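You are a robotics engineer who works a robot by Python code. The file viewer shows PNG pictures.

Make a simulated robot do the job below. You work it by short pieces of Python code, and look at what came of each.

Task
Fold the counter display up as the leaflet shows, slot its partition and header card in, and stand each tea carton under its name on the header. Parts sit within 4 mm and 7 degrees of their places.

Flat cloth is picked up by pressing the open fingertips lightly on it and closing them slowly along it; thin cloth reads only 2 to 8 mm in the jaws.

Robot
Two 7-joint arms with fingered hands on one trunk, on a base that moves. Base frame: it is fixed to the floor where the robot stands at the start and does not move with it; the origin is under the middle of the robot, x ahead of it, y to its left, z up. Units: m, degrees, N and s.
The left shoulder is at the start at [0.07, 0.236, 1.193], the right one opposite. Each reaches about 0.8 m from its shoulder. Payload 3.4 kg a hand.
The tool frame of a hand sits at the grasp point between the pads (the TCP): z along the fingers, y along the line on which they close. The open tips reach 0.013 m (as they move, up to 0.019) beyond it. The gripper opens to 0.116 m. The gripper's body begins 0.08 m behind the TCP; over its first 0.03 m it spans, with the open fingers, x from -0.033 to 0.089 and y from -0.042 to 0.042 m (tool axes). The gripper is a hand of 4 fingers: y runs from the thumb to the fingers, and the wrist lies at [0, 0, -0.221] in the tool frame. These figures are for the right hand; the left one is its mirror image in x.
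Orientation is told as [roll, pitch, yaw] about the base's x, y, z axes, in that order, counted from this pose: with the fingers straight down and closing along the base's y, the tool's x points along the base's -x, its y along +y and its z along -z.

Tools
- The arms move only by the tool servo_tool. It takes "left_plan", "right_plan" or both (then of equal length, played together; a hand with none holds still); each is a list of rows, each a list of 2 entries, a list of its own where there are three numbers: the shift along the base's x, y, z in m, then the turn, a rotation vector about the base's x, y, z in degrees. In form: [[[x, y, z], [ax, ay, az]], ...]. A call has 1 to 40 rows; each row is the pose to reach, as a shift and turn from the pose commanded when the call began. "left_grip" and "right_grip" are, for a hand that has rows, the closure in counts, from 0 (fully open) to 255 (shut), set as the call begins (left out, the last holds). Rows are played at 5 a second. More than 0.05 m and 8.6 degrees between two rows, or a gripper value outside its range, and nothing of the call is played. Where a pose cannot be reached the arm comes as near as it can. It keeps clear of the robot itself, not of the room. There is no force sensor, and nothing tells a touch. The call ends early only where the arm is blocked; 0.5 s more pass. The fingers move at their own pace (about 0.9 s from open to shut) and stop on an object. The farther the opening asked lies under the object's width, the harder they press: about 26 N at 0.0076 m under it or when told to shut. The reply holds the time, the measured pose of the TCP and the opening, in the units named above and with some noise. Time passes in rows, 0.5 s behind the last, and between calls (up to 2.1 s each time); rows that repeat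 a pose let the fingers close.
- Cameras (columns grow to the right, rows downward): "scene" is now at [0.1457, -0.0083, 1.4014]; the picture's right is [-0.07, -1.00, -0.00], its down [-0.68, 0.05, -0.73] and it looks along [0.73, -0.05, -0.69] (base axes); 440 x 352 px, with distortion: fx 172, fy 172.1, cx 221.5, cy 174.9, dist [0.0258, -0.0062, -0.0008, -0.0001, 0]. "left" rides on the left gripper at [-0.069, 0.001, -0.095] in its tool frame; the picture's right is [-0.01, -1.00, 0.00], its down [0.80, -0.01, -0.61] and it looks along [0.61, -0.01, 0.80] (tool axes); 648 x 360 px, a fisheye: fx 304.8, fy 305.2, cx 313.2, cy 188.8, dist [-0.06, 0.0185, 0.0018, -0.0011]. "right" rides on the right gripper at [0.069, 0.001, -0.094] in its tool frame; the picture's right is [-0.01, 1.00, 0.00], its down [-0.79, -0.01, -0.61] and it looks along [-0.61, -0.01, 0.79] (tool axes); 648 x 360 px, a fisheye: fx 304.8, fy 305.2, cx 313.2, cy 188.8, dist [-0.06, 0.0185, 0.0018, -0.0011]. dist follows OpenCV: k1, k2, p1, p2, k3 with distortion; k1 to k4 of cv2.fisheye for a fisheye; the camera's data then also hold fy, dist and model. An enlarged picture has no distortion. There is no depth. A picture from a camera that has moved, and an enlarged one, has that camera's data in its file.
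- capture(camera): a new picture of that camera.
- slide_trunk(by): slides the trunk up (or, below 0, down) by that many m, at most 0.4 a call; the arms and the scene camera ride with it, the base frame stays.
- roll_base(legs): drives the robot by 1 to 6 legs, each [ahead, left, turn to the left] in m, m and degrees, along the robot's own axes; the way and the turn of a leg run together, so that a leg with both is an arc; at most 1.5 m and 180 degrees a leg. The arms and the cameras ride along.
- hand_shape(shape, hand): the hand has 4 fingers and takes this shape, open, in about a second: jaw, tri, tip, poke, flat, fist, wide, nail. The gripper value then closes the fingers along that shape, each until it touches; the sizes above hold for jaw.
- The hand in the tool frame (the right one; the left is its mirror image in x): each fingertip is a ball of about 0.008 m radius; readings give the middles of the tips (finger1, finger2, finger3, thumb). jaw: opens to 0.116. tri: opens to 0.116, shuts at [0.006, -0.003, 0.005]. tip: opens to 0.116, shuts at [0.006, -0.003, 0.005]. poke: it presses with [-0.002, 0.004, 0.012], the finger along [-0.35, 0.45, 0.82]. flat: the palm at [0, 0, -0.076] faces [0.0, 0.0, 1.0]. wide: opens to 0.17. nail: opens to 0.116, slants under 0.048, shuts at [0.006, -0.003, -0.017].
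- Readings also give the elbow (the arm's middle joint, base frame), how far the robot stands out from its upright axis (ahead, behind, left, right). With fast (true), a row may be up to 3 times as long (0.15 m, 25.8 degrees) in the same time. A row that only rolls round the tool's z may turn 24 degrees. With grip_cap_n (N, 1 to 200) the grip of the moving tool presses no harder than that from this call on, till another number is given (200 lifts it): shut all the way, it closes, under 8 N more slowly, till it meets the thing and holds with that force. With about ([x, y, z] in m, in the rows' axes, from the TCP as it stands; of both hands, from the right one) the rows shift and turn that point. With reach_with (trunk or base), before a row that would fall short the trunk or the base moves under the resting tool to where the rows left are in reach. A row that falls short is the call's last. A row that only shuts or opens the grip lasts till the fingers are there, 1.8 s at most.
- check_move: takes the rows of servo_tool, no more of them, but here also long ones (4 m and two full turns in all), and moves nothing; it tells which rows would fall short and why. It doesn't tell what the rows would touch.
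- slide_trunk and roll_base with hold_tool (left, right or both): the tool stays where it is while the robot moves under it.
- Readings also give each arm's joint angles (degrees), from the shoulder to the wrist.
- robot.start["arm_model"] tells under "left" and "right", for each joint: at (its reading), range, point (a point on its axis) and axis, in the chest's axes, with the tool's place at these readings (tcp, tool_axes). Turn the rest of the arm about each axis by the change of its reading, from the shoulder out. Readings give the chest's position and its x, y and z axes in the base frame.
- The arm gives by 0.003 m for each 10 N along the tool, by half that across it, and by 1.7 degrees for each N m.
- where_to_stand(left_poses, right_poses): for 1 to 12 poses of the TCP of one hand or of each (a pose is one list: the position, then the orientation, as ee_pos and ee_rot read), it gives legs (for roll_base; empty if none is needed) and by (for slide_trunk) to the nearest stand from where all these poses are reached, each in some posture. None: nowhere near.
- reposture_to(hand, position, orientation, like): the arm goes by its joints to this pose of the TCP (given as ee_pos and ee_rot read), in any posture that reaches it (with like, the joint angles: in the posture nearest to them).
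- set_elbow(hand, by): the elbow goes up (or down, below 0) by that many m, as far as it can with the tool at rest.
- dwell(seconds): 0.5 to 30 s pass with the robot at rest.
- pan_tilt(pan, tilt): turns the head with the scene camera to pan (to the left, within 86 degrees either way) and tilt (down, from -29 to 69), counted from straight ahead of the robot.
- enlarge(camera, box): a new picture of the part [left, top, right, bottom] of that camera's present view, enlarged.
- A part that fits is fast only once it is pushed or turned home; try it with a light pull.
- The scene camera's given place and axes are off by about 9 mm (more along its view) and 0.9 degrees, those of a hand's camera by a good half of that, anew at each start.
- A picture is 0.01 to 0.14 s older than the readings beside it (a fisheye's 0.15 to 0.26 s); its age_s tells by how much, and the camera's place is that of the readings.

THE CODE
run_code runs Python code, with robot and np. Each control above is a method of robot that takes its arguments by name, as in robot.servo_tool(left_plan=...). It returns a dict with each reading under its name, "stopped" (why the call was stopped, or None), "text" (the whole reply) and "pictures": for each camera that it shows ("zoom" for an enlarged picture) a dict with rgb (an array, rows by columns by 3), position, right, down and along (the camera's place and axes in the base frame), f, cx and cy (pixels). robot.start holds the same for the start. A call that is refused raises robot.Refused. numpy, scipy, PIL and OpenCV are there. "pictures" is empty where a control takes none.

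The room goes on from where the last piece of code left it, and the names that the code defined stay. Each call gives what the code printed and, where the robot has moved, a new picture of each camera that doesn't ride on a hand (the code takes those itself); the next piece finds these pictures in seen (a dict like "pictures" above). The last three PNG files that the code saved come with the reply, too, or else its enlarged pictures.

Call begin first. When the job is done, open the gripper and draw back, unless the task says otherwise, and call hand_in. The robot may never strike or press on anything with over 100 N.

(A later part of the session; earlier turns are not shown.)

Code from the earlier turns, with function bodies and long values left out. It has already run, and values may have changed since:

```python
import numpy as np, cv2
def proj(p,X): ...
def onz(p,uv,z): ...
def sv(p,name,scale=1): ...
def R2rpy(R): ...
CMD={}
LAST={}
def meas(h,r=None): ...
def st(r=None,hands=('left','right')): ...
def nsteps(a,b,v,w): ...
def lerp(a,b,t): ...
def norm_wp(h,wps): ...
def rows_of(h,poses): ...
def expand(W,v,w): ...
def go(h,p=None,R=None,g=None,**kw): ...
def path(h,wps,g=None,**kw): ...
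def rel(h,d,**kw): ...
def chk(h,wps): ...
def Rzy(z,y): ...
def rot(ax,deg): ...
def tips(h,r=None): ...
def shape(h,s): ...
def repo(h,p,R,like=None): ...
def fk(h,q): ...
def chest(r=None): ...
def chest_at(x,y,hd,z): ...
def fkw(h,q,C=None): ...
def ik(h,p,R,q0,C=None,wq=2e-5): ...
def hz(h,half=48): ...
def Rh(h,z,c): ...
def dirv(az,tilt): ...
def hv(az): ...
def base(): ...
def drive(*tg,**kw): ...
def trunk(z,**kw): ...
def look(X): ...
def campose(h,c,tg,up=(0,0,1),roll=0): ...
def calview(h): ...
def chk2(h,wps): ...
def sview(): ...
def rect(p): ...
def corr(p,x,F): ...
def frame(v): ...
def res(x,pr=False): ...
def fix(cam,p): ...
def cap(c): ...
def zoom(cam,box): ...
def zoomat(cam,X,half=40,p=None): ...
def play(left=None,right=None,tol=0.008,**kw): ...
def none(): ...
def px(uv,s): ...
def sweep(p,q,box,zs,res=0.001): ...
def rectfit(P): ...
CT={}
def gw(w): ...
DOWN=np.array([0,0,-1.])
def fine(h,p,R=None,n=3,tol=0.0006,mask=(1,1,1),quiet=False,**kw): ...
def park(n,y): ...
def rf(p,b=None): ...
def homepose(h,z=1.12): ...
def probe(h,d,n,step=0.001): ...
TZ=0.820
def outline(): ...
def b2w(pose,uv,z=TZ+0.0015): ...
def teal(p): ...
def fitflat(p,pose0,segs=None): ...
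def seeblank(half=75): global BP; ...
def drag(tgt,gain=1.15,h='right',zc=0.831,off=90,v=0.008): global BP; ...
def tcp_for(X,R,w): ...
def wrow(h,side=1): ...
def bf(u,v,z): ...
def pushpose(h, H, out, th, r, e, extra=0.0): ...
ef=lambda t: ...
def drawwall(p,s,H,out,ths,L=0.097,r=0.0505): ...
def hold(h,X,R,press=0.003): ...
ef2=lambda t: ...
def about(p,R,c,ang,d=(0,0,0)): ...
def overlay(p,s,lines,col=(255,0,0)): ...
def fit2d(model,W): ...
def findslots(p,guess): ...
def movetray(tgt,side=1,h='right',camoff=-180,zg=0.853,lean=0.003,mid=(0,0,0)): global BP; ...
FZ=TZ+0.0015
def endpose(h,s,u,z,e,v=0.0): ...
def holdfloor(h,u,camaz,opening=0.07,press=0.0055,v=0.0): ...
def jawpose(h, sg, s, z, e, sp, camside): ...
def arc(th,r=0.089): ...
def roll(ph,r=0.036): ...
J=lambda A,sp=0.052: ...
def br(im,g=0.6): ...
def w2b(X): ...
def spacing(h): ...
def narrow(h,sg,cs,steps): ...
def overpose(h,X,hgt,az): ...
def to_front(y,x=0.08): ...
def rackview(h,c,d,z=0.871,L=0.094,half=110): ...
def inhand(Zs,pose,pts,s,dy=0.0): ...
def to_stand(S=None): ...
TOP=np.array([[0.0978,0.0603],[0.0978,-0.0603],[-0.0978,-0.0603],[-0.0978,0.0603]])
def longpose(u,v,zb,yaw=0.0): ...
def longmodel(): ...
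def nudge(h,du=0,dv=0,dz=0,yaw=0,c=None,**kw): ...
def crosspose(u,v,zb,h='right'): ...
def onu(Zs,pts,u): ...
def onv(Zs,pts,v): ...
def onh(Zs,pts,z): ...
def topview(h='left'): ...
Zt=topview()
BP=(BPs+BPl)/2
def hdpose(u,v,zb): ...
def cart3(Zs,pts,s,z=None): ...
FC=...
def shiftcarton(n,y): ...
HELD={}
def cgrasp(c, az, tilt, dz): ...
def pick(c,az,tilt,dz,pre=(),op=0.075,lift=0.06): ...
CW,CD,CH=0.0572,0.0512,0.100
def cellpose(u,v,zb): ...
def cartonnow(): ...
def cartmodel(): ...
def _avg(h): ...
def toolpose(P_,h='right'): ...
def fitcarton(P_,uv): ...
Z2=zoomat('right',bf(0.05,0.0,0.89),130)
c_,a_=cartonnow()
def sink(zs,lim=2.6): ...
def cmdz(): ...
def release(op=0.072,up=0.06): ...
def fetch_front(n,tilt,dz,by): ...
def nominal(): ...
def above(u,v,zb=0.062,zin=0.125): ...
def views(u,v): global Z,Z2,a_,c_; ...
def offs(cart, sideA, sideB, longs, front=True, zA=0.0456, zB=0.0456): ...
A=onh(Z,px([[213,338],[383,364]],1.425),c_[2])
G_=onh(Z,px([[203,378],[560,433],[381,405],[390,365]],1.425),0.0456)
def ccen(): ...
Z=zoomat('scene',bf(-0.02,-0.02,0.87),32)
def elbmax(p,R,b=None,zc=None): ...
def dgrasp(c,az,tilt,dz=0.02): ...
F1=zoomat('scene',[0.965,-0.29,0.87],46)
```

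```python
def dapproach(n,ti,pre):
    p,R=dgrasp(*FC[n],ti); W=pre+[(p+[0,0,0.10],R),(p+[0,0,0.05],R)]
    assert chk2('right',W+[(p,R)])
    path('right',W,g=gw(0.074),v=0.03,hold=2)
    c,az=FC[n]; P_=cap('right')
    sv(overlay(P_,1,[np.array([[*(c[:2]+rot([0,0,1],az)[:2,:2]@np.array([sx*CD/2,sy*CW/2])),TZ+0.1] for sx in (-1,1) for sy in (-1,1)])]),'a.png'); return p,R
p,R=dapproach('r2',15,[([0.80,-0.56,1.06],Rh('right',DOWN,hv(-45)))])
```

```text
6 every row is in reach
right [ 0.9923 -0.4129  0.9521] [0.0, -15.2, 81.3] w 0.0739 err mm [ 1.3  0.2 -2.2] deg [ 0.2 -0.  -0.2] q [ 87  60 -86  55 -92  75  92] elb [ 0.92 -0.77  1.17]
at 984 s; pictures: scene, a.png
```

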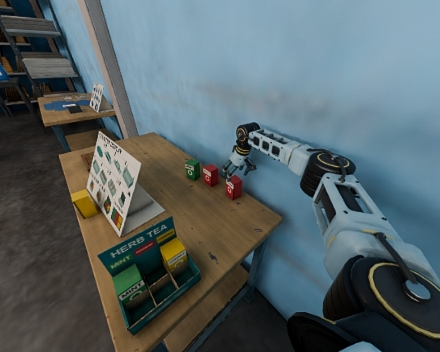

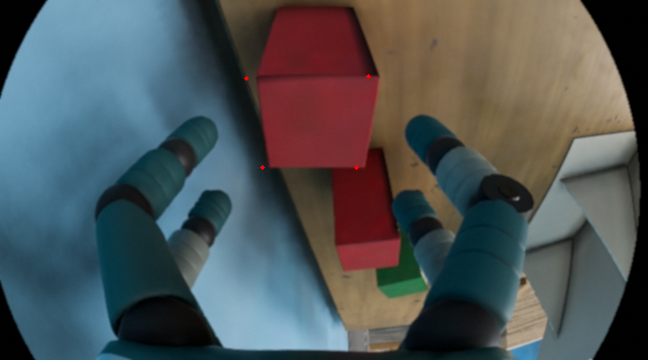

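```python
STG={}
def dtake(p,R):
    go('right',p,R,v=0.01,hold=2,quiet=True)
    r=go('right',g=255,cap_n=8,hold=4,quiet=True); print('grip',r['right_grip_width']); assert 0.042<r['right_grip_width']<0.053
    HELD['z']=meas('right')[0][2]; rel('right',[0,0,0.04],v=0.01,quiet=True)
def dput(n,xy,ti,az=90):
    p,R=dgrasp(xy,az,ti); p[2]=HELD['z']
    W=[(p+[0,0,0.04],R),(p+[0,0,0.006],R)]; assert chk2('right',W)
    path('right',W[:1],v=0.025,w=5); path('right',W[1:],v=0.008,hold=2,quiet=True)
    rel('right',[0,0,HELD['z']-0.0008-meas('right')[0][2]],v=0.003,hold=2,quiet=True)
    go('right',g=gw(0.072),hold=3,quiet=True); rel('right',[0,0,0.06],v=0.012,quiet=True); STG[n]=xy
dtake(p+[-0.002,0,0],R)
go('right',[0.86,-0.50,0.945],quiet=True,v=0.025)
dput('r2',[0.725,-0.60],15)
go('right',[0.80,-0.50,1.05],Rh('right',dirv(90,15),hv(-80)))
none()
```

```text
grip 0.0464
4 every row is in reach
right [ 0.726  -0.599   0.9431] [0.1, -15.2, 179.5] w 0.0464 err mm [-0.2  1.  -0.8] deg [-0.1  0.2 -0.5] q [ 78  79 -81 121 -82  79  39] elb [ 0.95 -0.86  1.17]
right [ 0.7988 -0.5015  1.0495] [-2.7, -14.6, 100.6] w 0.0718 err mm [-1.2 -1.5 -0.5] deg [-0.2  0.  -0.1] q [ 86  71 -71 108 -95  92 113] elb [ 0.94 -0.82  1.18]
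at 1005 s; pictures: scene
```

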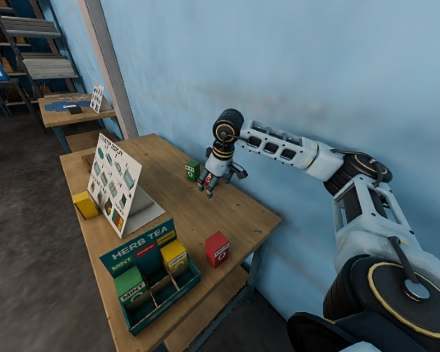

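```python
go('right',[0.88,-0.48,1.05],quiet=True)
drive((0.505,-0.95,100)); st(hands=['right'])
p,R=dapproach('r1',28,[])
```

```text
base [0.5028, -0.9459, 100.3] chest [0.5038, -0.9472, 1.1837] None
right [ 0.8186 -0.3662  1.0498] [-2.7, -14.8, 112.9] w 0.0718 err mm [0. 0. 0.] deg [0. 0. 0.] q [ 85  73 -70  94 -95  91  98] elb [ 0.96 -0.69  1.19]
3 every row is in reach
right [ 0.9684 -0.2631  0.9528] [0.1, -27.6, 95.3] w 0.0729 err mm [ 0.4  1.6 -1.2] deg [-0.4  0.1  0.1] q [ 72  67 -69  56 -94  63  82] elb [ 0.94 -0.67  1.15]
at 1011 s; pictures: scene, a.png
```

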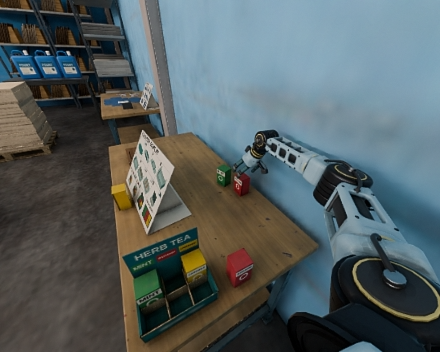

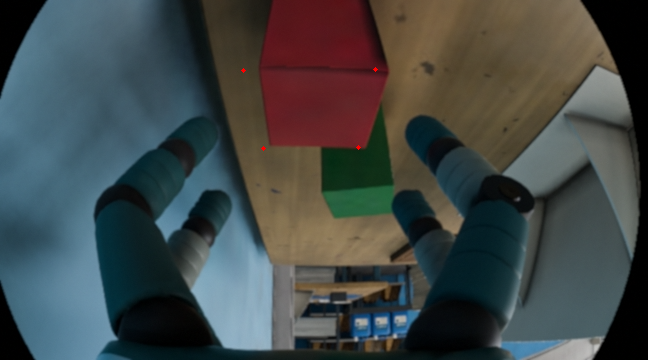

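```python
dtake(p+[-0.004,0,0],R)
go('right',[0.82,-0.35,0.95],quiet=True,v=0.025)
drive((0.45,-0.99,88)); st(hands=['right'])
dput('r1',[0.85,-0.54],28,az=20)
go('right',[0.90,-0.45,1.03],Rh('right',dirv(95,25),hv(-85)))
b=(0.54,-0.935,111)
pr=rot([0,0,1],-base()[2])@(CMD['right'][0]-[*base()[:2],0]); print('lands at',rf(pr,b))
none()
```

```text
grip 0.0472
base [0.4519, -0.9949, 88.0] chest [0.4526, -0.9882, 1.1839] None
right [ 0.8861 -0.4715  0.9489] [-0.1, -27.8, 83.1] w 0.0472 err mm [0. 0. 0.] deg [0. 0. 0.] q [  66   80  -70  104 -109   63  122] elb [ 0.96 -0.87  1.16]
2 every row is in reach
right [ 0.8494 -0.5422  0.9447] [0.2, -28.0, 110.3] w 0.0472 err mm [-1.3 -0.2  0.7] deg [-0.1  0.2  0.4] q [ 62  95 -71 117 -92  53  90] elb [ 0.97 -0.93  1.19]
right [ 0.8993 -0.4496  1.03  ] [0.0, -25.0, 95.1] w 0.0709 err mm [-0.7  0.4  0. ] deg [-0.  -0.   0.1] q [ 72  74 -61  92 -98  77  98] elb [ 0.95 -0.84  1.17]
lands at [ 0.7396 -0.2583  1.03  ]
at 1029 s; pictures: scene
```

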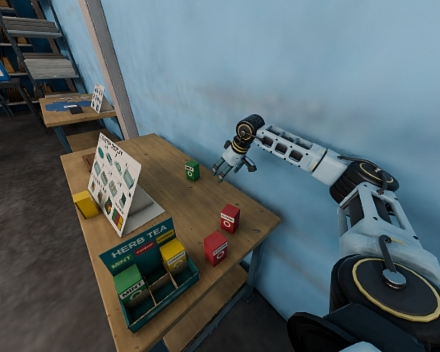

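```python
go('right',[0.95,-0.47,1.03],quiet=True)
drive(b); st(hands=['right'])
p,R=dapproach('g2',36,[])
```

```text
base [0.5391, -0.9303, 111.5] chest [0.5407, -0.9298, 1.1863] None
right [ 0.7931 -0.2545  1.0317] [0.0, -25.0, 118.3] w 0.0709 err mm [0. 0. 0.] deg [0. 0. 0.] q [ 71  80 -60  88 -94  76  90] elb [ 0.96 -0.62  1.17]
3 every row is in reach
right [ 0.9234 -0.1592  0.9534] [-0.1, -35.8, 107.1] w 0.0724 err mm [-1.6 -0.7 -0.2] deg [-0.2 -0.1  0. ] q [ 62  70 -58  51 -88  55  68] elb [ 0.93 -0.59  1.15]
at 1035 s; pictures: scene, a.png
```

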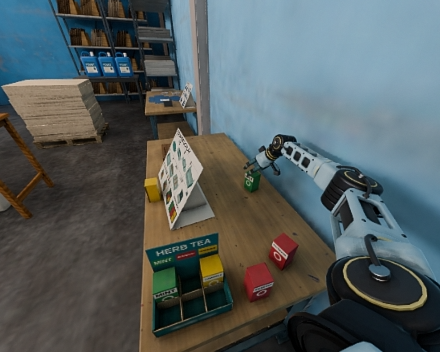

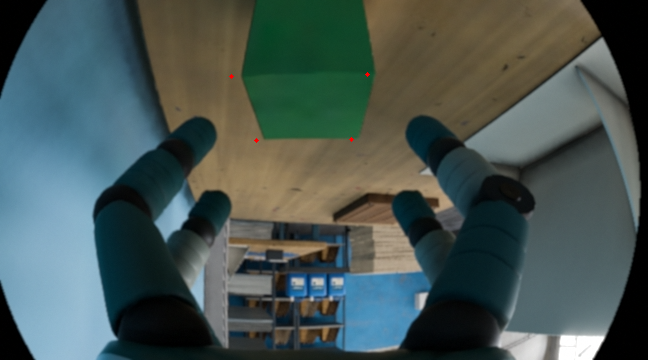

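```python
dtake(p,R)
go('right',[0.80,-0.25,1.02],quiet=True,v=0.025)
drive((0.45,-0.99,88)); st(hands=['right'])
go('right',[0.84,-0.42,1.02],quiet=True)
dput('g2',[0.765,-0.415],36,az=90)
go('right',[0.88,-0.56,1.10],Rh('right',DOWN,hv(-20)))
look([0.72,-0.53,0.87]); Zc=zoomat('scene',[0.78,-0.52,0.90],50); sv(Zc,'a.png',1.8)
```

```text
grip 0.0478
base [0.4507, -0.9903, 88.2] chest [0.4522, -0.9891, 1.1851] None
right [ 0.9586 -0.4698  1.0199] [-0.1, -35.7, 83.9] w 0.0472 err mm [0. 0. 0.] deg [0. 0. 0.] q [  59   88  -56  100 -101   58  108] elb [ 0.96 -0.9   1.19]
4 every row is in reach
right [ 0.7686 -0.4157  0.941 ] [0.0, -36.1, 179.7] w 0.0472 err mm [ 1.  -0.7 -0.3] deg [ 0.   0.1 -0.3] q [ 69  40 -56  45 -79  93  -1] elb [ 0.86 -0.72  1.12]
right [ 0.8799 -0.5595  1.0959] [-0.1, -0.1, 160.0] w 0.0734 err mm [-0.1  0.5 -4.1] deg [ 0.1  0.1 -0. ] q [ 80  72 -55  95 -91 115  40] elb [ 0.95 -0.83  1.19]
at 1059 s; pictures: scene, a.png
```

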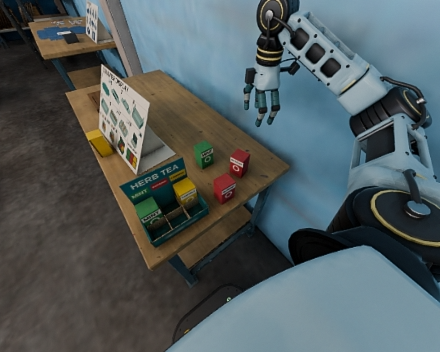

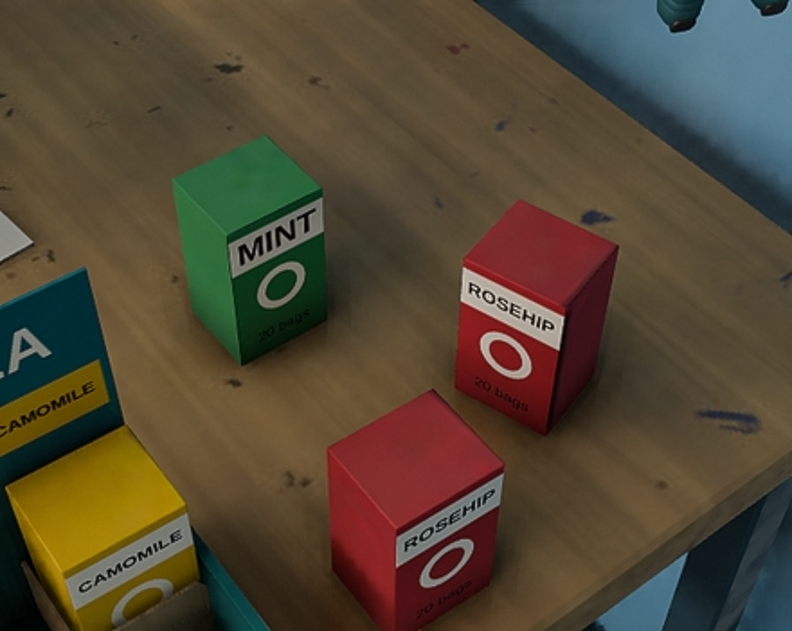

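```python
for n,q in dict(r2=[[396,531],[504,464],[433,389],[327,449]],g2=[[228,236],[323,190],[267,135],[173,180]],r1=[[463,260],[565,308],[620,246],[520,199]]).items():
    CT[n]=rectfit(onz(Zc,px(q,1.8),TZ+0.100)); print(n,CT[n])
go('right',[0.76,-0.60,1.05],Rh('right',dirv(90,8),hv(-70)),quiet=True)
drive((0.42,-1.0,76)); trunk(1.21); look([0.54,-0.565,0.85])
c,a,_,_=CT['r2']
pick(c,a,8,0.0095,lift=0.13); nominal()
above(0.003,-0.0285,zb=0.108,zin=0.125)
views(0,-0.027)
```

```text
r2 (array([ 0.7249, -0.6034,  0.92  ]), np.float64(88.96318688597924), np.float64(0.05749820755944329), np.float64(0.05101392143965165))
g2 (array([ 0.7614, -0.4172,  0.92  ]), np.float64(89.99435514840228), np.float64(0.057054629206344534), np.float64(0.05118673888403099))
r1 (array([ 0.8497, -0.5423,  0.92  ]), np.float64(18.161420754749404), np.float64(0.05676896456953154), np.float64(0.051904766363765925))
base [0.4228, -0.9971, 75.9] chest [0.4224, -0.9992, 1.1926] None
chest [0.4224, -1.0004, 1.2094] None
3 every row is in reach
grip 0.0523 [ 0.0007 -0.0005  0.    ] [ 0.0353  0.0335 -0.0336 -0.0339]
4 every row is in reach
[ 0.0035 -0.0298  0.1072] [-0.099   0.0009 -0.0627]
at 1079 s; pictures: scene, a.png
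```

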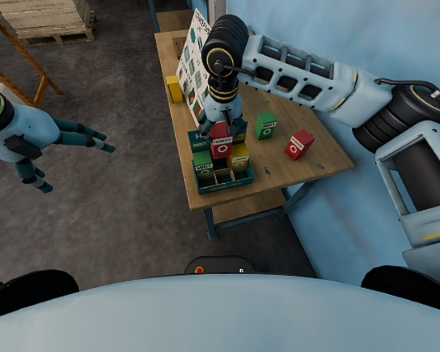

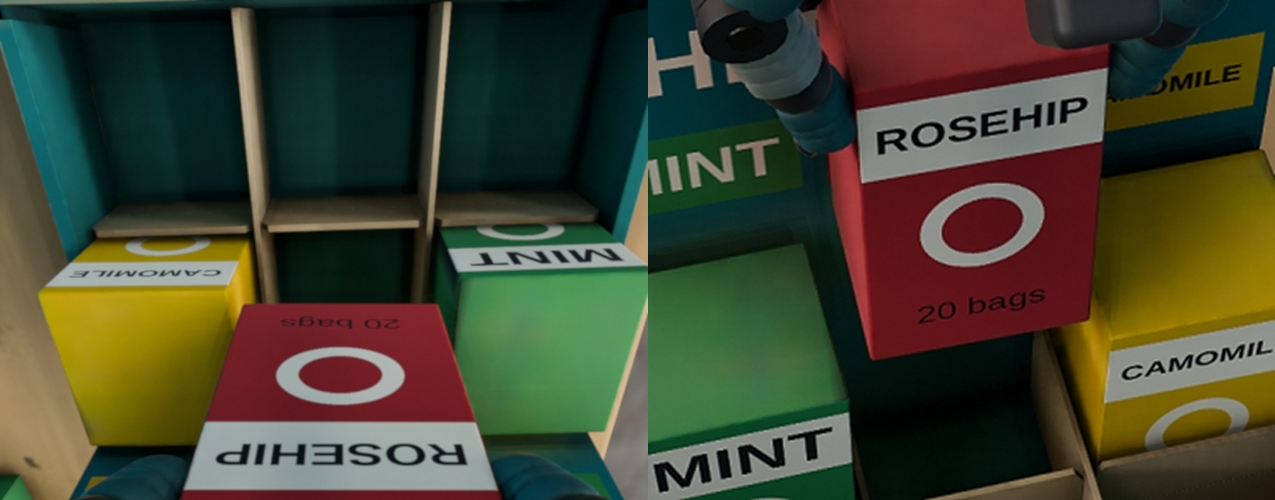

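```python
o=offs([[244,304],[437,304]],[262,227],[424,227],[[100,231],[590,221]])
print(onh(Z2,[[230,290],[457,277],[40,291],[90,441],[595,431]],0.100),onh(Z2,[[244,304],[437,304]],c_[2]))
print(onh(Z,px([[224,359],[441,319]],1.425),c_[2]),onh(Z,px([[200,400],[462,347]],1.425),0.1))
none()
```

```text
du 0.0006 front gap 0.0051 yaw 0.97 cell 0.0588 carton 0.0571
[[-0.0306 -0.0043  0.1   ]
 [ 0.0376 -0.0016  0.1   ]
 [-0.0884 -0.0038  0.1   ]
 [-0.0895 -0.0544  0.1   ]
 [ 0.0934 -0.0526  0.1   ]] [[-0.0257 -0.0059  0.1072]
 [ 0.0314 -0.0067  0.1072]]
[[ 0.0279 -0.0057  0.1072]
 [-0.029  -0.005   0.1072]] [[ 0.0357  0.0003  0.1   ]
 [-0.0337 -0.      0.1   ]]
at 1079 s; pictures: none, as the robot has not moved
```

```python
nudge('right',0.0006,0.0022,-0.002,0.9,c=ccen(),v=0.003,hold=1,quiet=True)
ok=sink([0.09,0.07,0.052,0.044,0.036,0.028,0.023])
print(w2b(tips('right')))
Z=zoomat('scene',bf(0,-0.02,0.90),30); sv(Z,'a.png',1.4)
```

```text
[ 0.5  0.5 -0.2] [ 0.0028 -0.0266  0.0898] | [-0.2  1.9 -0.8] [ 0.0035 -0.028   0.0692] | [-0.9  2.2 -0.1] [ 0.0042 -0.0283  0.0519] | [-0.3  0.7  0.4] [ 0.0036 -0.0268  0.0444] | [ 0.7  0.2 -0.8] [ 0.0026 -0.0263  0.0352] | [ 1.3  1.3 -0.3] [ 0.002  -0.0274  0.0277] | [ 0.7  0.6 -1.2] [ 0.0026 -0.0267  0.0218] | 
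[[ 0.0361 -0.0063  0.1092]
 [ 0.0345 -0.0453  0.115 ]
 [-0.0326 -0.0449  0.1156]
 [-0.0331 -0.0089  0.1098]]
at 1088 s; pictures: scene, a.png
```

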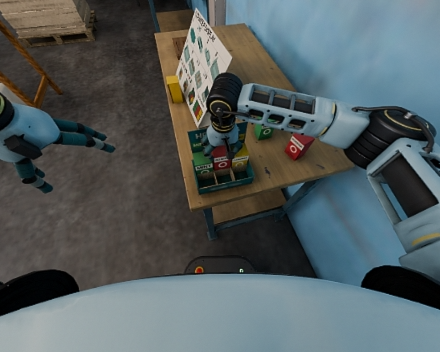

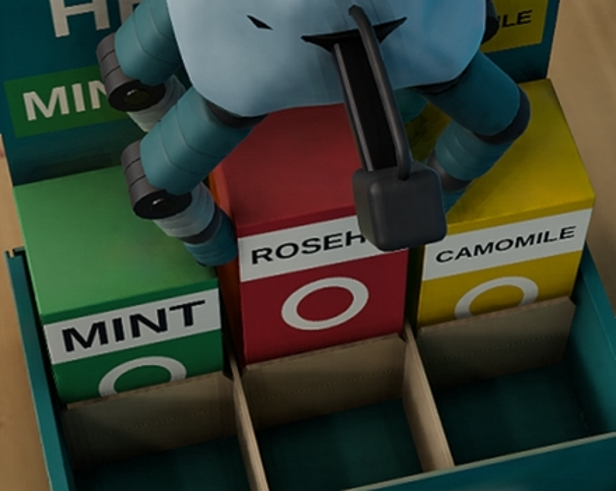

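```python
go('right',g=gw(0.0565),hold=4,quiet=True); print(LAST['r']['right_grip_width'],spacing('right'))
go('right',g=gw(0.063),hold=3,quiet=True)
nudge('right',0,0.008,0.02,v=0.008,quiet=True); nudge('right',0,0.05,0.06,v=0.02,quiet=True)
go('right',[0.72,-0.60,1.05],quiet=True)
Z=zoomat('scene',bf(0,-0.02,0.89),36); sv(Z,'a.png',1.5)
```

```text
0.0563 0.0732
at 1095 s; pictures: scene, a.png
```

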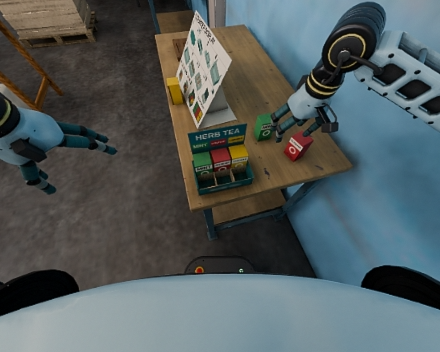

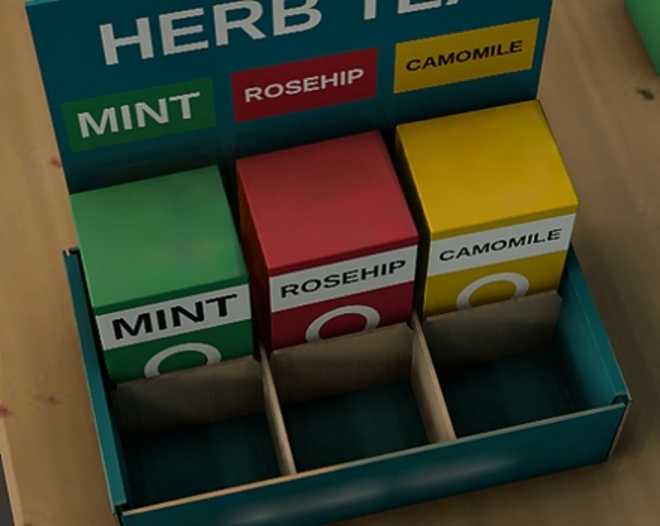

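```python
W=[([0.40,-0.66,1.10],Rh('left',dirv(60,25),hv(110))),overpose('left',[0.535,-0.60],0.36,85)]
print(W[1][0]); assert chk2('left',W); path('left',W,g=0,hold=3,quiet=True)
Zt=zoomat('left',bf(0,0,0.89),118); sv(overlay(Zt,1.5,[b2w(BP,TOP,FZ+0.0505)])[100:830],'a.png')
```

```text
[ 0.5353 -0.5973  1.0626]
2 left hand would fall short: row 1, 2 (row 1: joint 4 at its end (1 is at the shoulder); short by 0.143 m and 12.0 degrees; another posture of the arm reaches the last pose; with reach_with the robot looks for a place from which the rows are in reach)
Traceback (most recent call last):
  File "code149", line 2, in <module>
    print(W[1][0]); assert chk2('left',W); path('left',W,g=0,hold=3,quiet=True)
                           ~~~~^^^^^^^^^^
AssertionError
at 1095 s; pictures: scene
```

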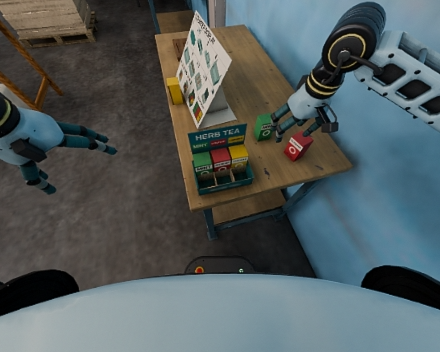

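```python
W=[([0.68,-0.60,1.08],Rh('right',DOWN,hv(20))),([0.62,-0.59,1.08],Rh('right',dirv(150,20),hv(110))),overpose('right',[0.545,-0.575],0.36,165)]
print(W[2][0]); assert chk2('right',W); path('right',W,g=0,hold=3,quiet=True)
Zt=zoomat('right',bf(0,0,0.89),122)
def trayortho(Zt,z,res=0.00025):
    us=np.arange(0.112,-0.112,-res); vs=np.arange(-0.075,0.075,res); Ug,Vg=np.meshgrid(us,vs)
    uv=proj(Zt,b2w(BP,np.c_[Ug.ravel(),Vg.ravel()],FZ+z)).astype(np.float32)
    return cv2.remap(Zt['rgb'].astype(np.uint8),uv[:,0].reshape(Ug.shape),uv[:,1].reshape(Ug.shape),cv2.INTER_CUBIC)
sv(br(trayortho(Zt,0.1),0.8),'a.png')
```

```text
[ 0.5422 -0.5743  1.0634]
8 right hand would fall short: row 6, 7, 8 (row 6: joint 3, 7 at its end (1 is at the shoulder); short by 0.006 m and 99.0 degrees; another posture of the arm reaches the last pose; with reach_with the robot looks for a place from which the rows are in reach)
Traceback (most recent call last):
  File "code150", line 2, in <module>
    print(W[2][0]); assert chk2('right',W); path('right',W,g=0,hold=3,quiet=True)
                           ~~~~^^^^^^^^^^^
AssertionError
at 1095 s; pictures: scene
```

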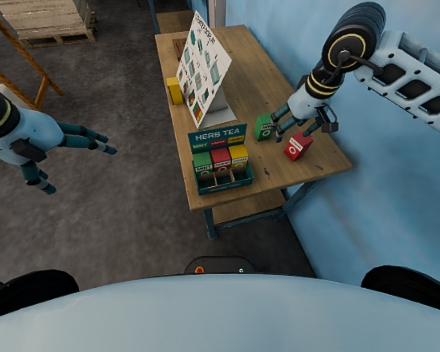

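```python
W=[([0.68,-0.58,1.08],Rh('right',dirv(100,15),hv(20))),overpose('right',[0.545,-0.575],0.36,100)]
assert chk2('right',W); path('right',W,g=0,hold=3)
Zt=zoomat('right',bf(0,0,0.89),122)
def trayortho(Zt,z,res=0.00025):
    us=np.arange(0.112,-0.112,-res); vs=np.arange(-0.075,0.075,res); Ug,Vg=np.meshgrid(us,vs)
    uv=proj(Zt,b2w(BP,np.c_[Ug.ravel(),Vg.ravel()],FZ+z)).astype(np.float32)
    return cv2.remap(Zt['rgb'].astype(np.uint8),uv[:,0].reshape(Ug.shape),uv[:,1].reshape(Ug.shape),cv2.INTER_CUBIC)
sv(br(trayortho(Zt,0.1),0.8),'a.png')
```

```text
5 right hand would fall short: row 5 (row 5: joint 3, 7 at its end (1 is at the shoulder); short by 0.022 m and 109.0 degrees; another posture of the arm reaches the last pose; with reach_with the robot looks for a place from which the rows are in reach)
Traceback (most recent call last):
  File "code151", line 2, in <module>
    assert chk2('right',W); path('right',W,g=0,hold=3)
           ~~~~^^^^^^^^^^^
AssertionError
at 1095 s; pictures: scene
```

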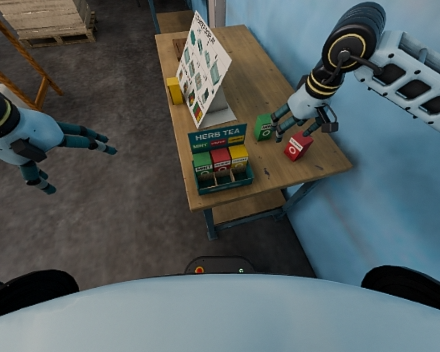

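```python
assert chk2('right',W[:1]); path('right',W[:1],g=0,quiet=True)
assert chk2('right',W[1:]); path('right',W[1:],hold=3)
Zt=zoomat('right',bf(0,0,0.89),122)
def trayortho(Zt,z,res=0.00025):
    us=np.arange(0.112,-0.112,-res); vs=np.arange(-0.075,0.075,res); Ug,Vg=np.meshgrid(us,vs)
    uv=proj(Zt,b2w(BP,np.c_[Ug.ravel(),Vg.ravel()],FZ+z)).astype(np.float32)
    return cv2.remap(Zt['rgb'].astype(np.uint8),uv[:,0].reshape(Ug.shape),uv[:,1].reshape(Ug.shape),cv2.INTER_CUBIC)
sv(br(trayortho(Zt,0.1),0.8),'a.png')
```

```text
3 every row is in reach
2 every row is in reach
right [ 0.5457 -0.5721  1.0616] [0.7, 37.9, -78.9] w 0.1145 err mm [ 1.3  0.1 -1.8] deg [ 0.2 -0.   0.2] q [  89   36  -83  129 -122   82  -21] elb [ 0.86 -0.79  1.21]
at 1102 s; pictures: scene, a.png
```

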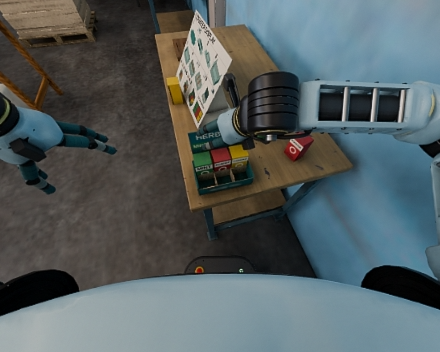

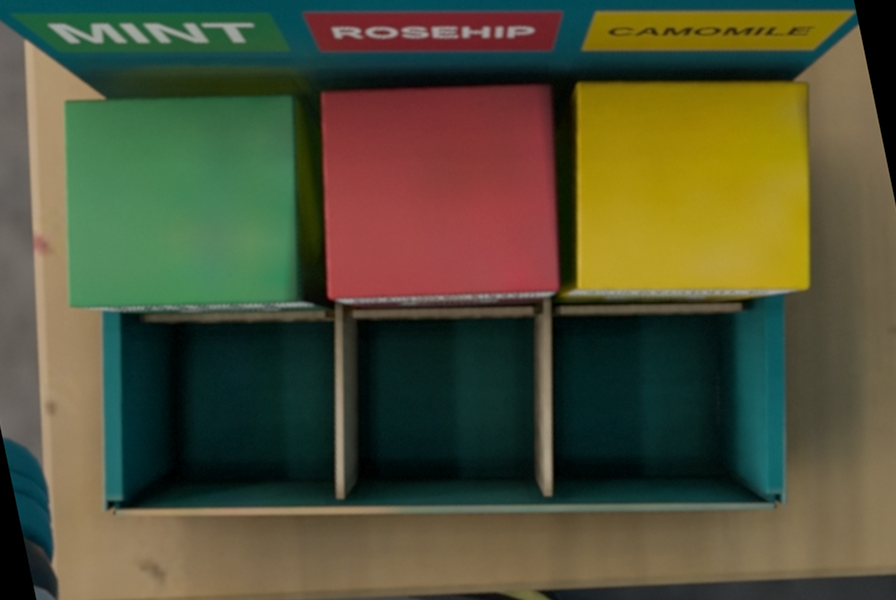

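```python
go('right',[0.70,-0.56,1.08],Rh('right',dirv(100,10),hv(10)),quiet=True)
c,a,_,_=CT['g2']
pick(c,a,8,0.015,pre=[([0.75,-0.47,1.04],Rh('right',dirv(90,8),hv(-70)))],lift=0.08); nominal()
go('right',[0.735,-0.66,1.0],quiet=True,v=0.025)
W=[cellpose(-0.10,0.085,0.09),cellpose(0.066,0.085,0.08),cellpose(0.066,0.034,0.064)]
assert chk2('right',W+[cellpose(0.066,0.031,0)])
path('right',W[:2],v=0.025,quiet=True); path('right',W[2:],v=0.01,hold=3)
views(0.064,0.03)
```

```text
5 every row is in reach
grip 0.0521 [-0.0001  0.0013 -0.0017] [ 0.0343  0.0343 -0.0345 -0.0339]
4 every row is in reach
right [ 0.4783 -0.6008  0.9734] [0.0, -7.8, 88.5] w 0.0521 err mm [1.2 1.3 0.1] deg [-0.2  0.   0.1] q [  72   11  -76  103 -113  101  164] elb [ 0.75 -0.74  1.13]
[0.0648 0.033  0.0641] [0.0017 0.2    0.0512]
at 1122 s; pictures: scene, a.png
```

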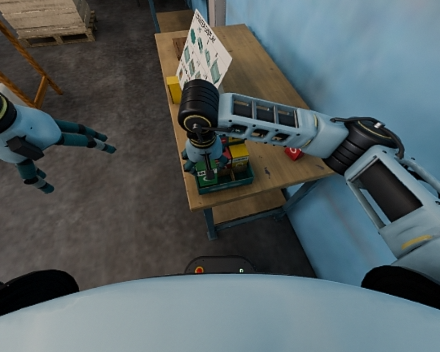

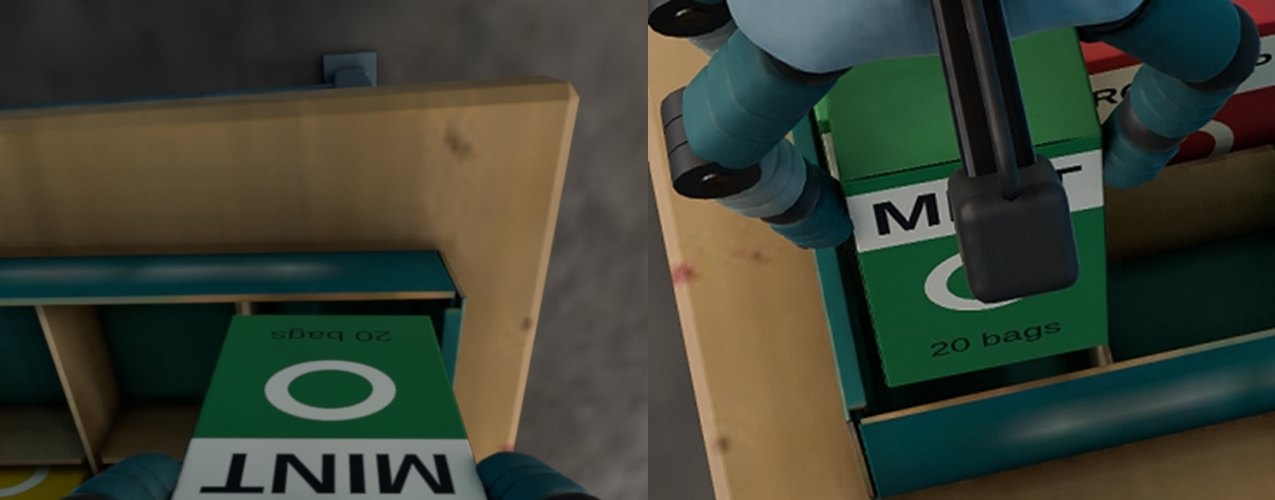

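```python
o=offs([[232,316],[431,316]],[243,304],[446,312],[[20,302],[450,294]],front=False,zB=0.051)
print(onh(Z,px([[241,386],[459,345]],1.425),c_[2]),onh(Z,px([[202,405]],1.425),0.051),onh(Z,px([[446,352]],1.425),0.0456),onh(Z,px([[216,420],[620,331]],1.425),0.0505))
nudge('right',o[0],o[1]-0.003,-0.008,o[2]*0.8,c=ccen(),v=0.003,hold=3,quiet=True)
views(0.064,0.03)
```

```text
du 0.0036 front gap -0.0000 yaw 0.99 cell 0.0629 carton 0.0572
[[0.089  0.0586 0.0641]
 [0.0335 0.0601 0.0641]] [[0.0998 0.0551 0.051 ]] [[0.0354 0.0522 0.0456]] [[ 0.097   0.0598  0.0505]
 [-0.0095  0.0592  0.0505]]
[0.0685 0.0314 0.0562] [0.0016 0.4    0.5512]
at 1124 s; pictures: scene, a.png
```

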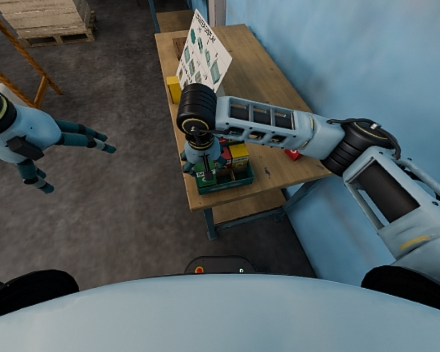

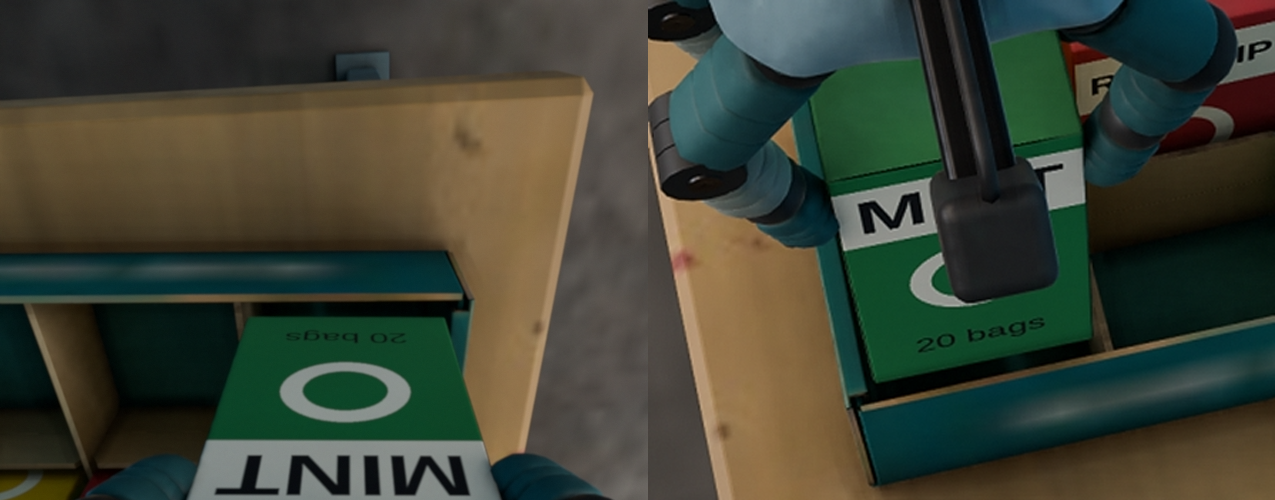

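```python
o=offs([[248,318],[446,318]],[242,304],[453,314],[[20,301],[460,296]],front=False,zB=0.051)
assert abs(o[0])<0.003 and abs(o[1]-0.003)<0.003
nudge('right',o[0]*0.7,(o[1]-0.003)*0.7,-0.002,v=0.003,quiet=True)
ok=sink([0.048,0.042,0.035,0.022,0.01,0.003,0.001,-0.0005,-0.002])
assert cartonnow()[0][2]<0.003
release(op=0.068)
go('right',rf([0.36,-0.15,1.12]),Rh('right',DOWN,hv(base()[2]-100)),quiet=True)
Z=zoomat('scene',bf(0,0,0.88),38); sv(Z,'a.png',1.2)
```

```text
du -0.0002 front gap 0.0027 yaw 0.60 cell 0.0626 carton 0.0568
[ 0.6  1.5 -0.1] [0.0689 0.0299 0.0479] | [0.3 1.5 2.9] [0.0694 0.029  0.0449] | contact
Traceback (most recent call last):
  File "code155", line 5, in <module>
    assert cartonnow()[0][2]<0.003
           ^^^^^^^^^^^^^^^^^^^^^^^
AssertionError
at 1126 s; pictures: scene
```

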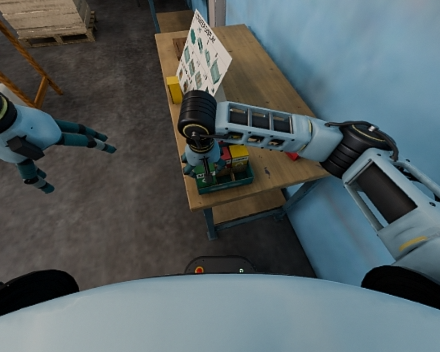

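```python
nudge('right',0,0,0.007,v=0.003,hold=2,quiet=True)
views(0.064,0.03)
```

```text
[0.0684 0.0307 0.0478] [-0.0992  0.3     1.0376]
at 1127 s; pictures: scene, a.png
```

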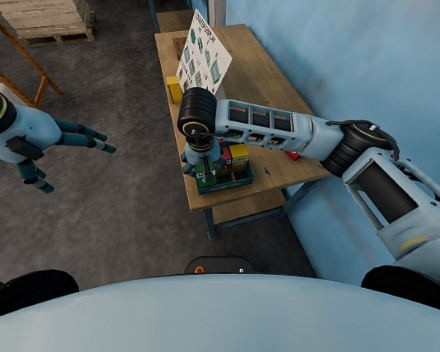

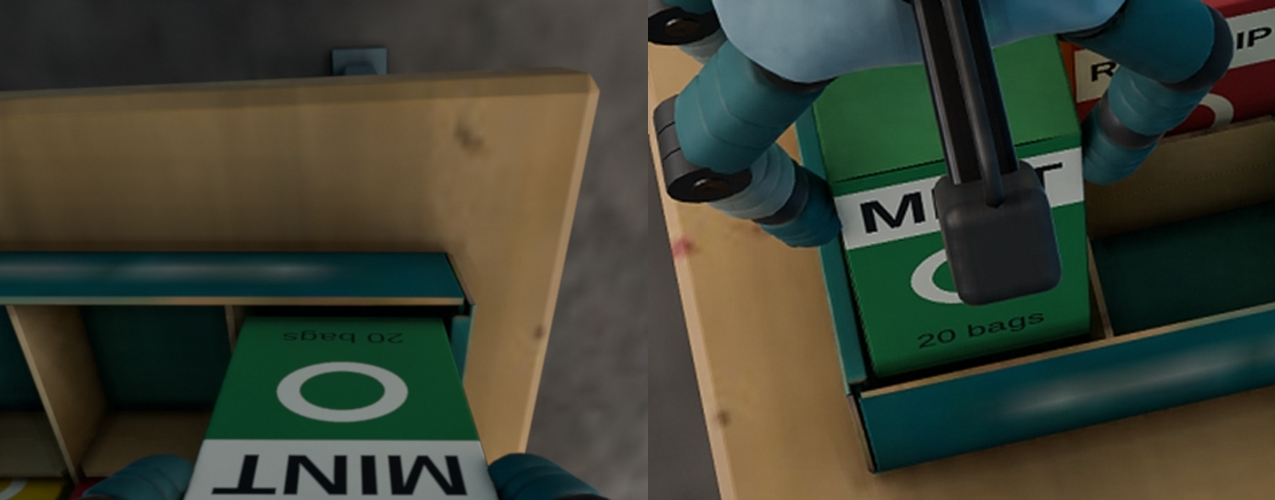

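```python
o=offs([[244,318],[443,318]],[231,306],[453,318],[[20,302],[460,301]],front=False,zB=0.051)
nudge('right',0,max(0.0015,o[1]-0.0012),0,v=0.002,hold=1,quiet=True)
ok=sink([0.045,0.041,0.035,0.022,0.01,0.003,0.001,-0.0005,-0.002])
Z=zoomat('scene',bf(0.03,0,0.88),32); sv(Z,'a.png',1.2)
```

```text
du -0.0007 front gap 0.0043 yaw 0.12 cell 0.0631 carton 0.0571
[-0.1  0.4  0.2] [0.0695 0.0337 0.0452] | [-0.7 -0.5 -0.9] [0.0702 0.0346 0.0401] | [1.  1.1 1.2] [0.0685 0.033  0.0362] | [-0.5  1.2 -0.2] [0.07   0.0329 0.0218] | [ 0.5  2.1 -0.7] [0.0691 0.032  0.0093] | [-1.2  0.9  0.2] [0.0707 0.0332 0.0032] | [1.  0.7 0.6] [0.0684 0.0335 0.0016] | [1.1 0.6 2. ] [0.0683 0.0336 0.0015] | [1.1 0.5 3.2] [0.0684 0.0336 0.0012] | contact
at 1135 s; pictures: scene, a.png
```

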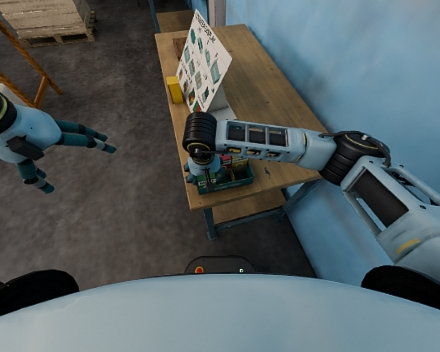

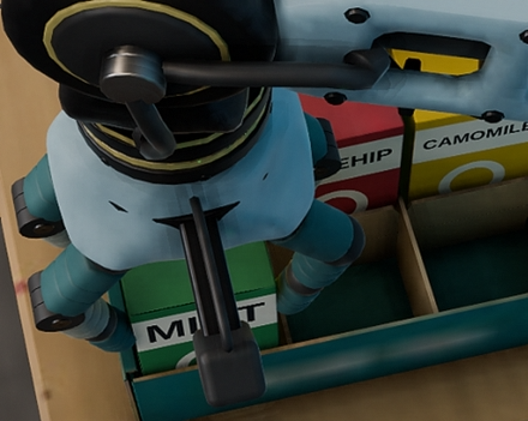

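```python
nudge('right',0,0,0.001,quiet=True); release(op=0.068)
go('right',rf([0.34,-0.15,1.12]),Rh('right',DOWN,hv(base()[2]-110)),quiet=True)
drive((0.10,-1.0,60),(-0.02,-0.95,0),(-0.02,-0.62,0))
fetch_front('y1',10,0.015,0.04); nominal()
W=[cellpose(-0.06,0.10,0.09),cellpose(-0.060,0.034,0.060)]
assert chk2('right',W+[cellpose(-0.06,0.031,0)])
path('right',W[:1],v=0.025,quiet=True); path('right',W[1:],v=0.01,hold=3)
views(-0.064,0.03)
```

```text
base [-0.0187, -0.6177, -0.3] chest [-0.0127, -0.6211, 1.2058] None
base [-0.0226, 0.041, 0.5] chest [-0.0214, 0.0395, 1.2075] None
5 every row is in reach
grip 0.0518 [ 0.0005  0.0003 -0.0009] [ 0.0351  0.0338 -0.0349 -0.0342]
base [0.071, -0.6212, 5.2] chest [0.0745, -0.6163, 1.2087] None
3 every row is in reach
right [ 0.602  -0.6034  0.9705] [0.1, -9.9, 88.3] w 0.0518 err mm [-1.1  1.1  0.5] deg [-0.1  0.1 -0.1] q [ 83  22 -83  80 -93  84  64] elb [ 0.43 -0.9   1.18]
[-0.0588  0.033   0.0605] [ 0.0995  0.099  -0.1315]
at 1177 s; pictures: scene, a.png
```

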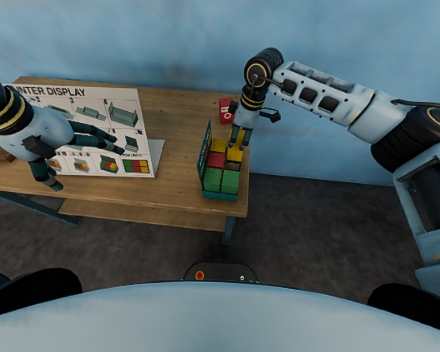

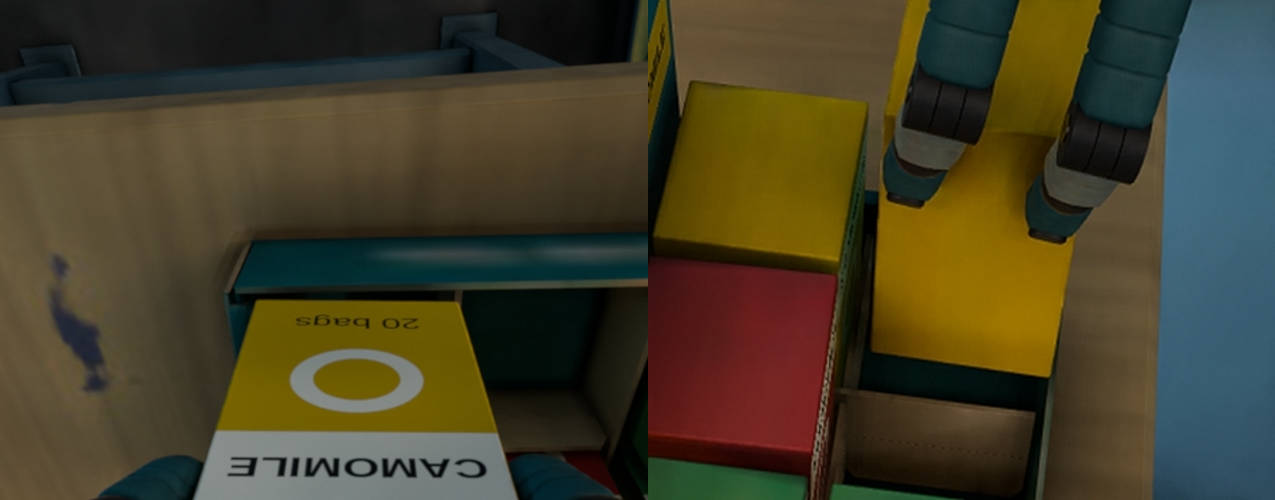

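```python
o=offs([[256,300],[460,302]],[248,306],[455,293],[[236,291],[640,283]],front=False,zA=0.051)
print(onh(Z,px([[224,351],[400,376]],1.425),c_[2]),onh(Z,px([[190,389],[388,412],[204,370]],1.425),0.0456),onh(Z,px([[399,400]],1.425),0.0505))
nudge('right',o[0],o[1]-0.0022,-0.005,o[2]*0.8,c=ccen(),v=0.003,hold=3,quiet=True)
views(-0.064,0.03)
```

```text
du -0.0018 front gap -0.0012 yaw 1.58 cell 0.0619 carton 0.0571
[[-0.0319  0.0079  0.0605]
 [-0.031   0.0585  0.0605]] [[-0.0277 -0.001   0.0456]
 [-0.0285  0.0568  0.0456]
 [-0.035   0.0021  0.0456]] [[-0.0297  0.0594  0.0505]]
[-0.0597  0.0298  0.0557] [0.0001 0.2    0.9512]
at 1178 s; pictures: scene, a.png
```

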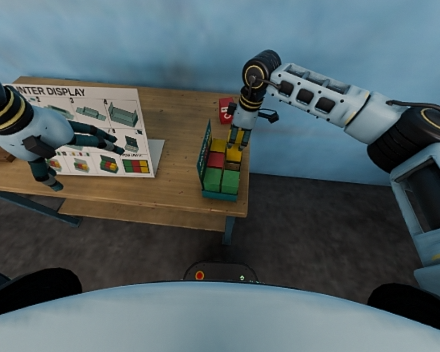

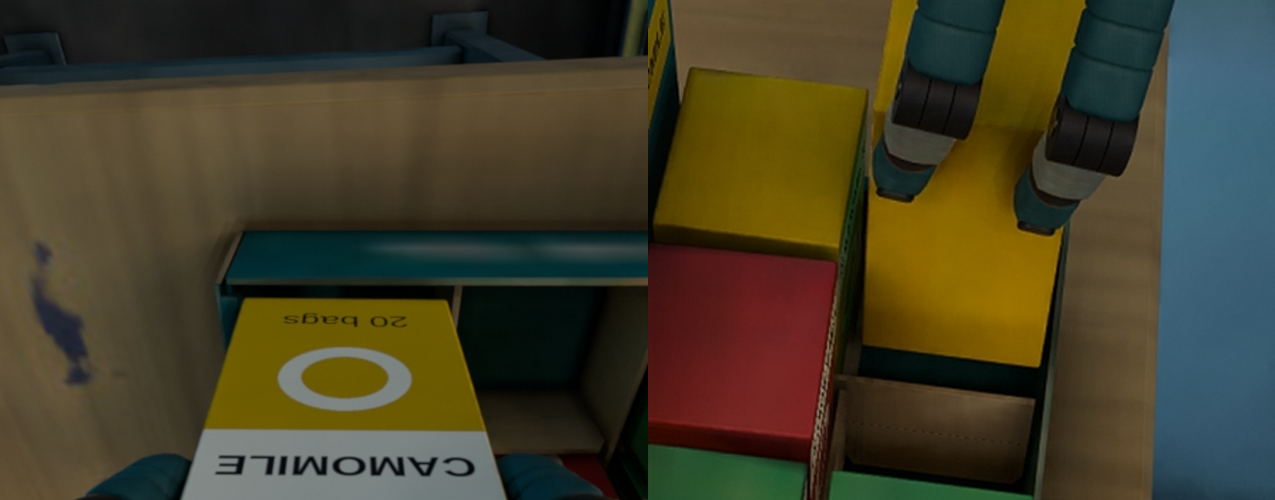

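```python
o=offs([[244,299],[447,301]],[238,298],[454,289],[[228,282],[640,282]],front=False,zA=0.051)
nudge('right',o[0]*0.7,(o[1]-0.002)*0.8,-0.002,v=0.003,quiet=True)
ok=sink([0.048,0.042,0.035,0.022,0.01,0.003,0.001,-0.0005,-0.0015])
assert cartonnow()[0][2]<0.003
release(op=0.068)
Z=zoomat('scene',bf(0,0,0.88),38); sv(Z,'a.png',1.2)
```

```text
du 0.0004 front gap 0.0019 yaw 0.53 cell 0.0626 carton 0.0569
[-0.1  0.5  1.2] [-0.0614  0.0304  0.0492] | [-1.8  1.   0.5] [-0.0597  0.0299  0.0425] | [-0.5  0.7  0.2] [-0.0609  0.0302  0.0352] | [0.4 1.1 0.7] [-0.0618  0.0298  0.0227] | [-1.5 -0.2 -0.5] [-0.0597  0.0311  0.0095] | [0.8 0.8 0.5] [-0.062   0.0301  0.0035] | [-0.1  1.1  0.9] [-0.0611  0.0298  0.0019] | [-0.8  1.6  1.4] [-0.0606  0.0293  0.0009] | [-0.8  1.6  2.3] [-0.0606  0.0292  0.0008] |
at 1191 s; pictures: scene, a.png
```

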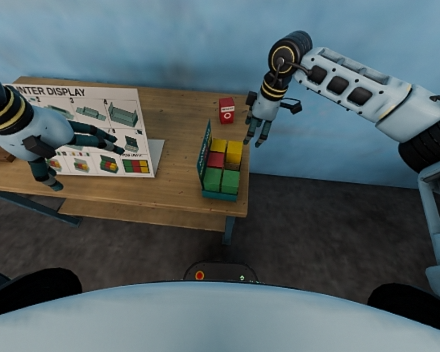

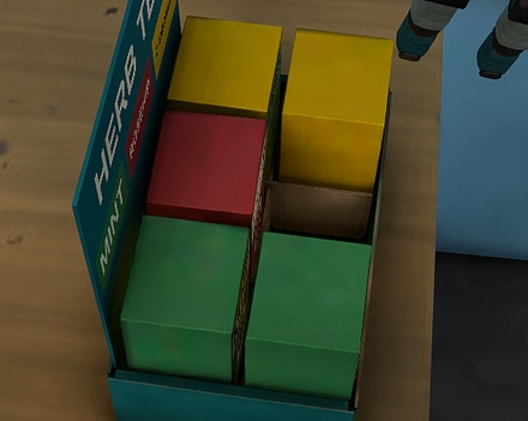

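```python
go('right',rf([0.36,-0.15,1.10]),Rh('right',DOWN,hv(base()[2]-110)),quiet=True)
drive((0.0,-0.66,0),(0.0,-0.95,0),(0.10,-1.02,55),(0.40,-1.015,68))
look([0.75,-0.55,0.87]); Zc=zoomat('scene',[0.85,-0.542,0.90],24)
c,a,_,_=CT['r1']
sv(overlay(Zc,1,[np.array([[*(c[:2]+rot([0,0,1],a)[:2,:2]@np.array([sx*CD/2,sy*CW/2])),TZ+0.1] for sx in (-1,1) for sy in (-1,1)])]),'a.png')
p,R=cgrasp(c,a,0,0.0075); st(hands=['right'])
chk2('right',[([0.76,-0.60,1.05],Rh('right',DOWN,hv(-100))),(p+[0,0,0.085],R),(p,R),(p+[0,0,0.13],R)])
```

```text
base [0.3992, -1.0053, 68.1] chest [0.4009, -1.0031, 1.2147] None
right [ 0.6767 -0.7286  1.1014] [0.0, 0.0, 138.3] w 0.0683 err mm [-0.1  0.4 -1.3] deg [0. 0. 0.] q [ 95  51 -74 125 -75 105  96] elb [ 0.9  -0.92  1.24]
6 every row is in reach
at 1202 s; pictures: scene, a.png
```

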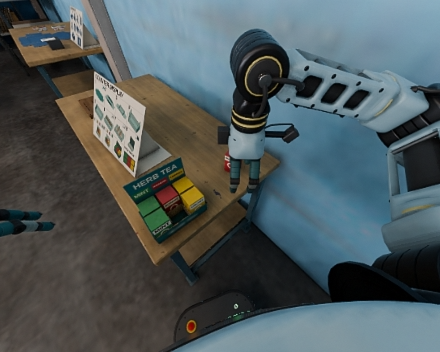

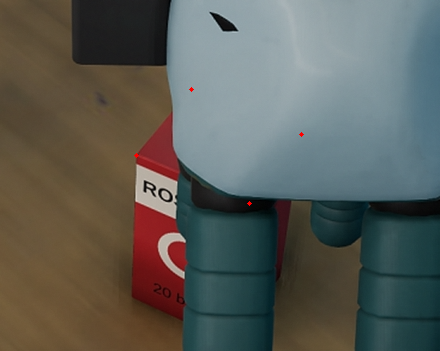

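```python
pick(c,a,0,0.0085,pre=[([0.76,-0.60,1.05],Rh('right',DOWN,hv(-100)))],lift=0.12); nominal(); print(HELD['dz'])
W=[cellpose(-0.20,0.06,0.125),cellpose(0.003,0.06,0.125),cellpose(0.003,0.032,0.107)]
assert chk2('right',W+[cellpose(0.003,0.031,0.016)])
path('right',W[:2],v=0.025,quiet=True); path('right',W[2:],v=0.01,hold=3)
look([0.54,-0.565,0.87]); views(0,0.03)
```

```text
6 every row is in reach
grip 0.0512 [-0.0001  0.0002  0.    ] [ 0.0356  0.0356 -0.0332 -0.0332]
0.008499999999999841
6 every row is in reach
right [ 0.5399 -0.6009  1.0236] [-0.2, 0.0, 88.2] w 0.0512 err mm [-0.2 -0.3 -0.9] deg [-0.  -0.2 -0.2] q [ 89  14 -84  93 -90  96 150] elb [ 0.78 -0.79  1.22]
[0.0027 0.0322 0.1062] [-0.2     0.0022 -0.2488]
at 1220 s; pictures: scene, a.png
```

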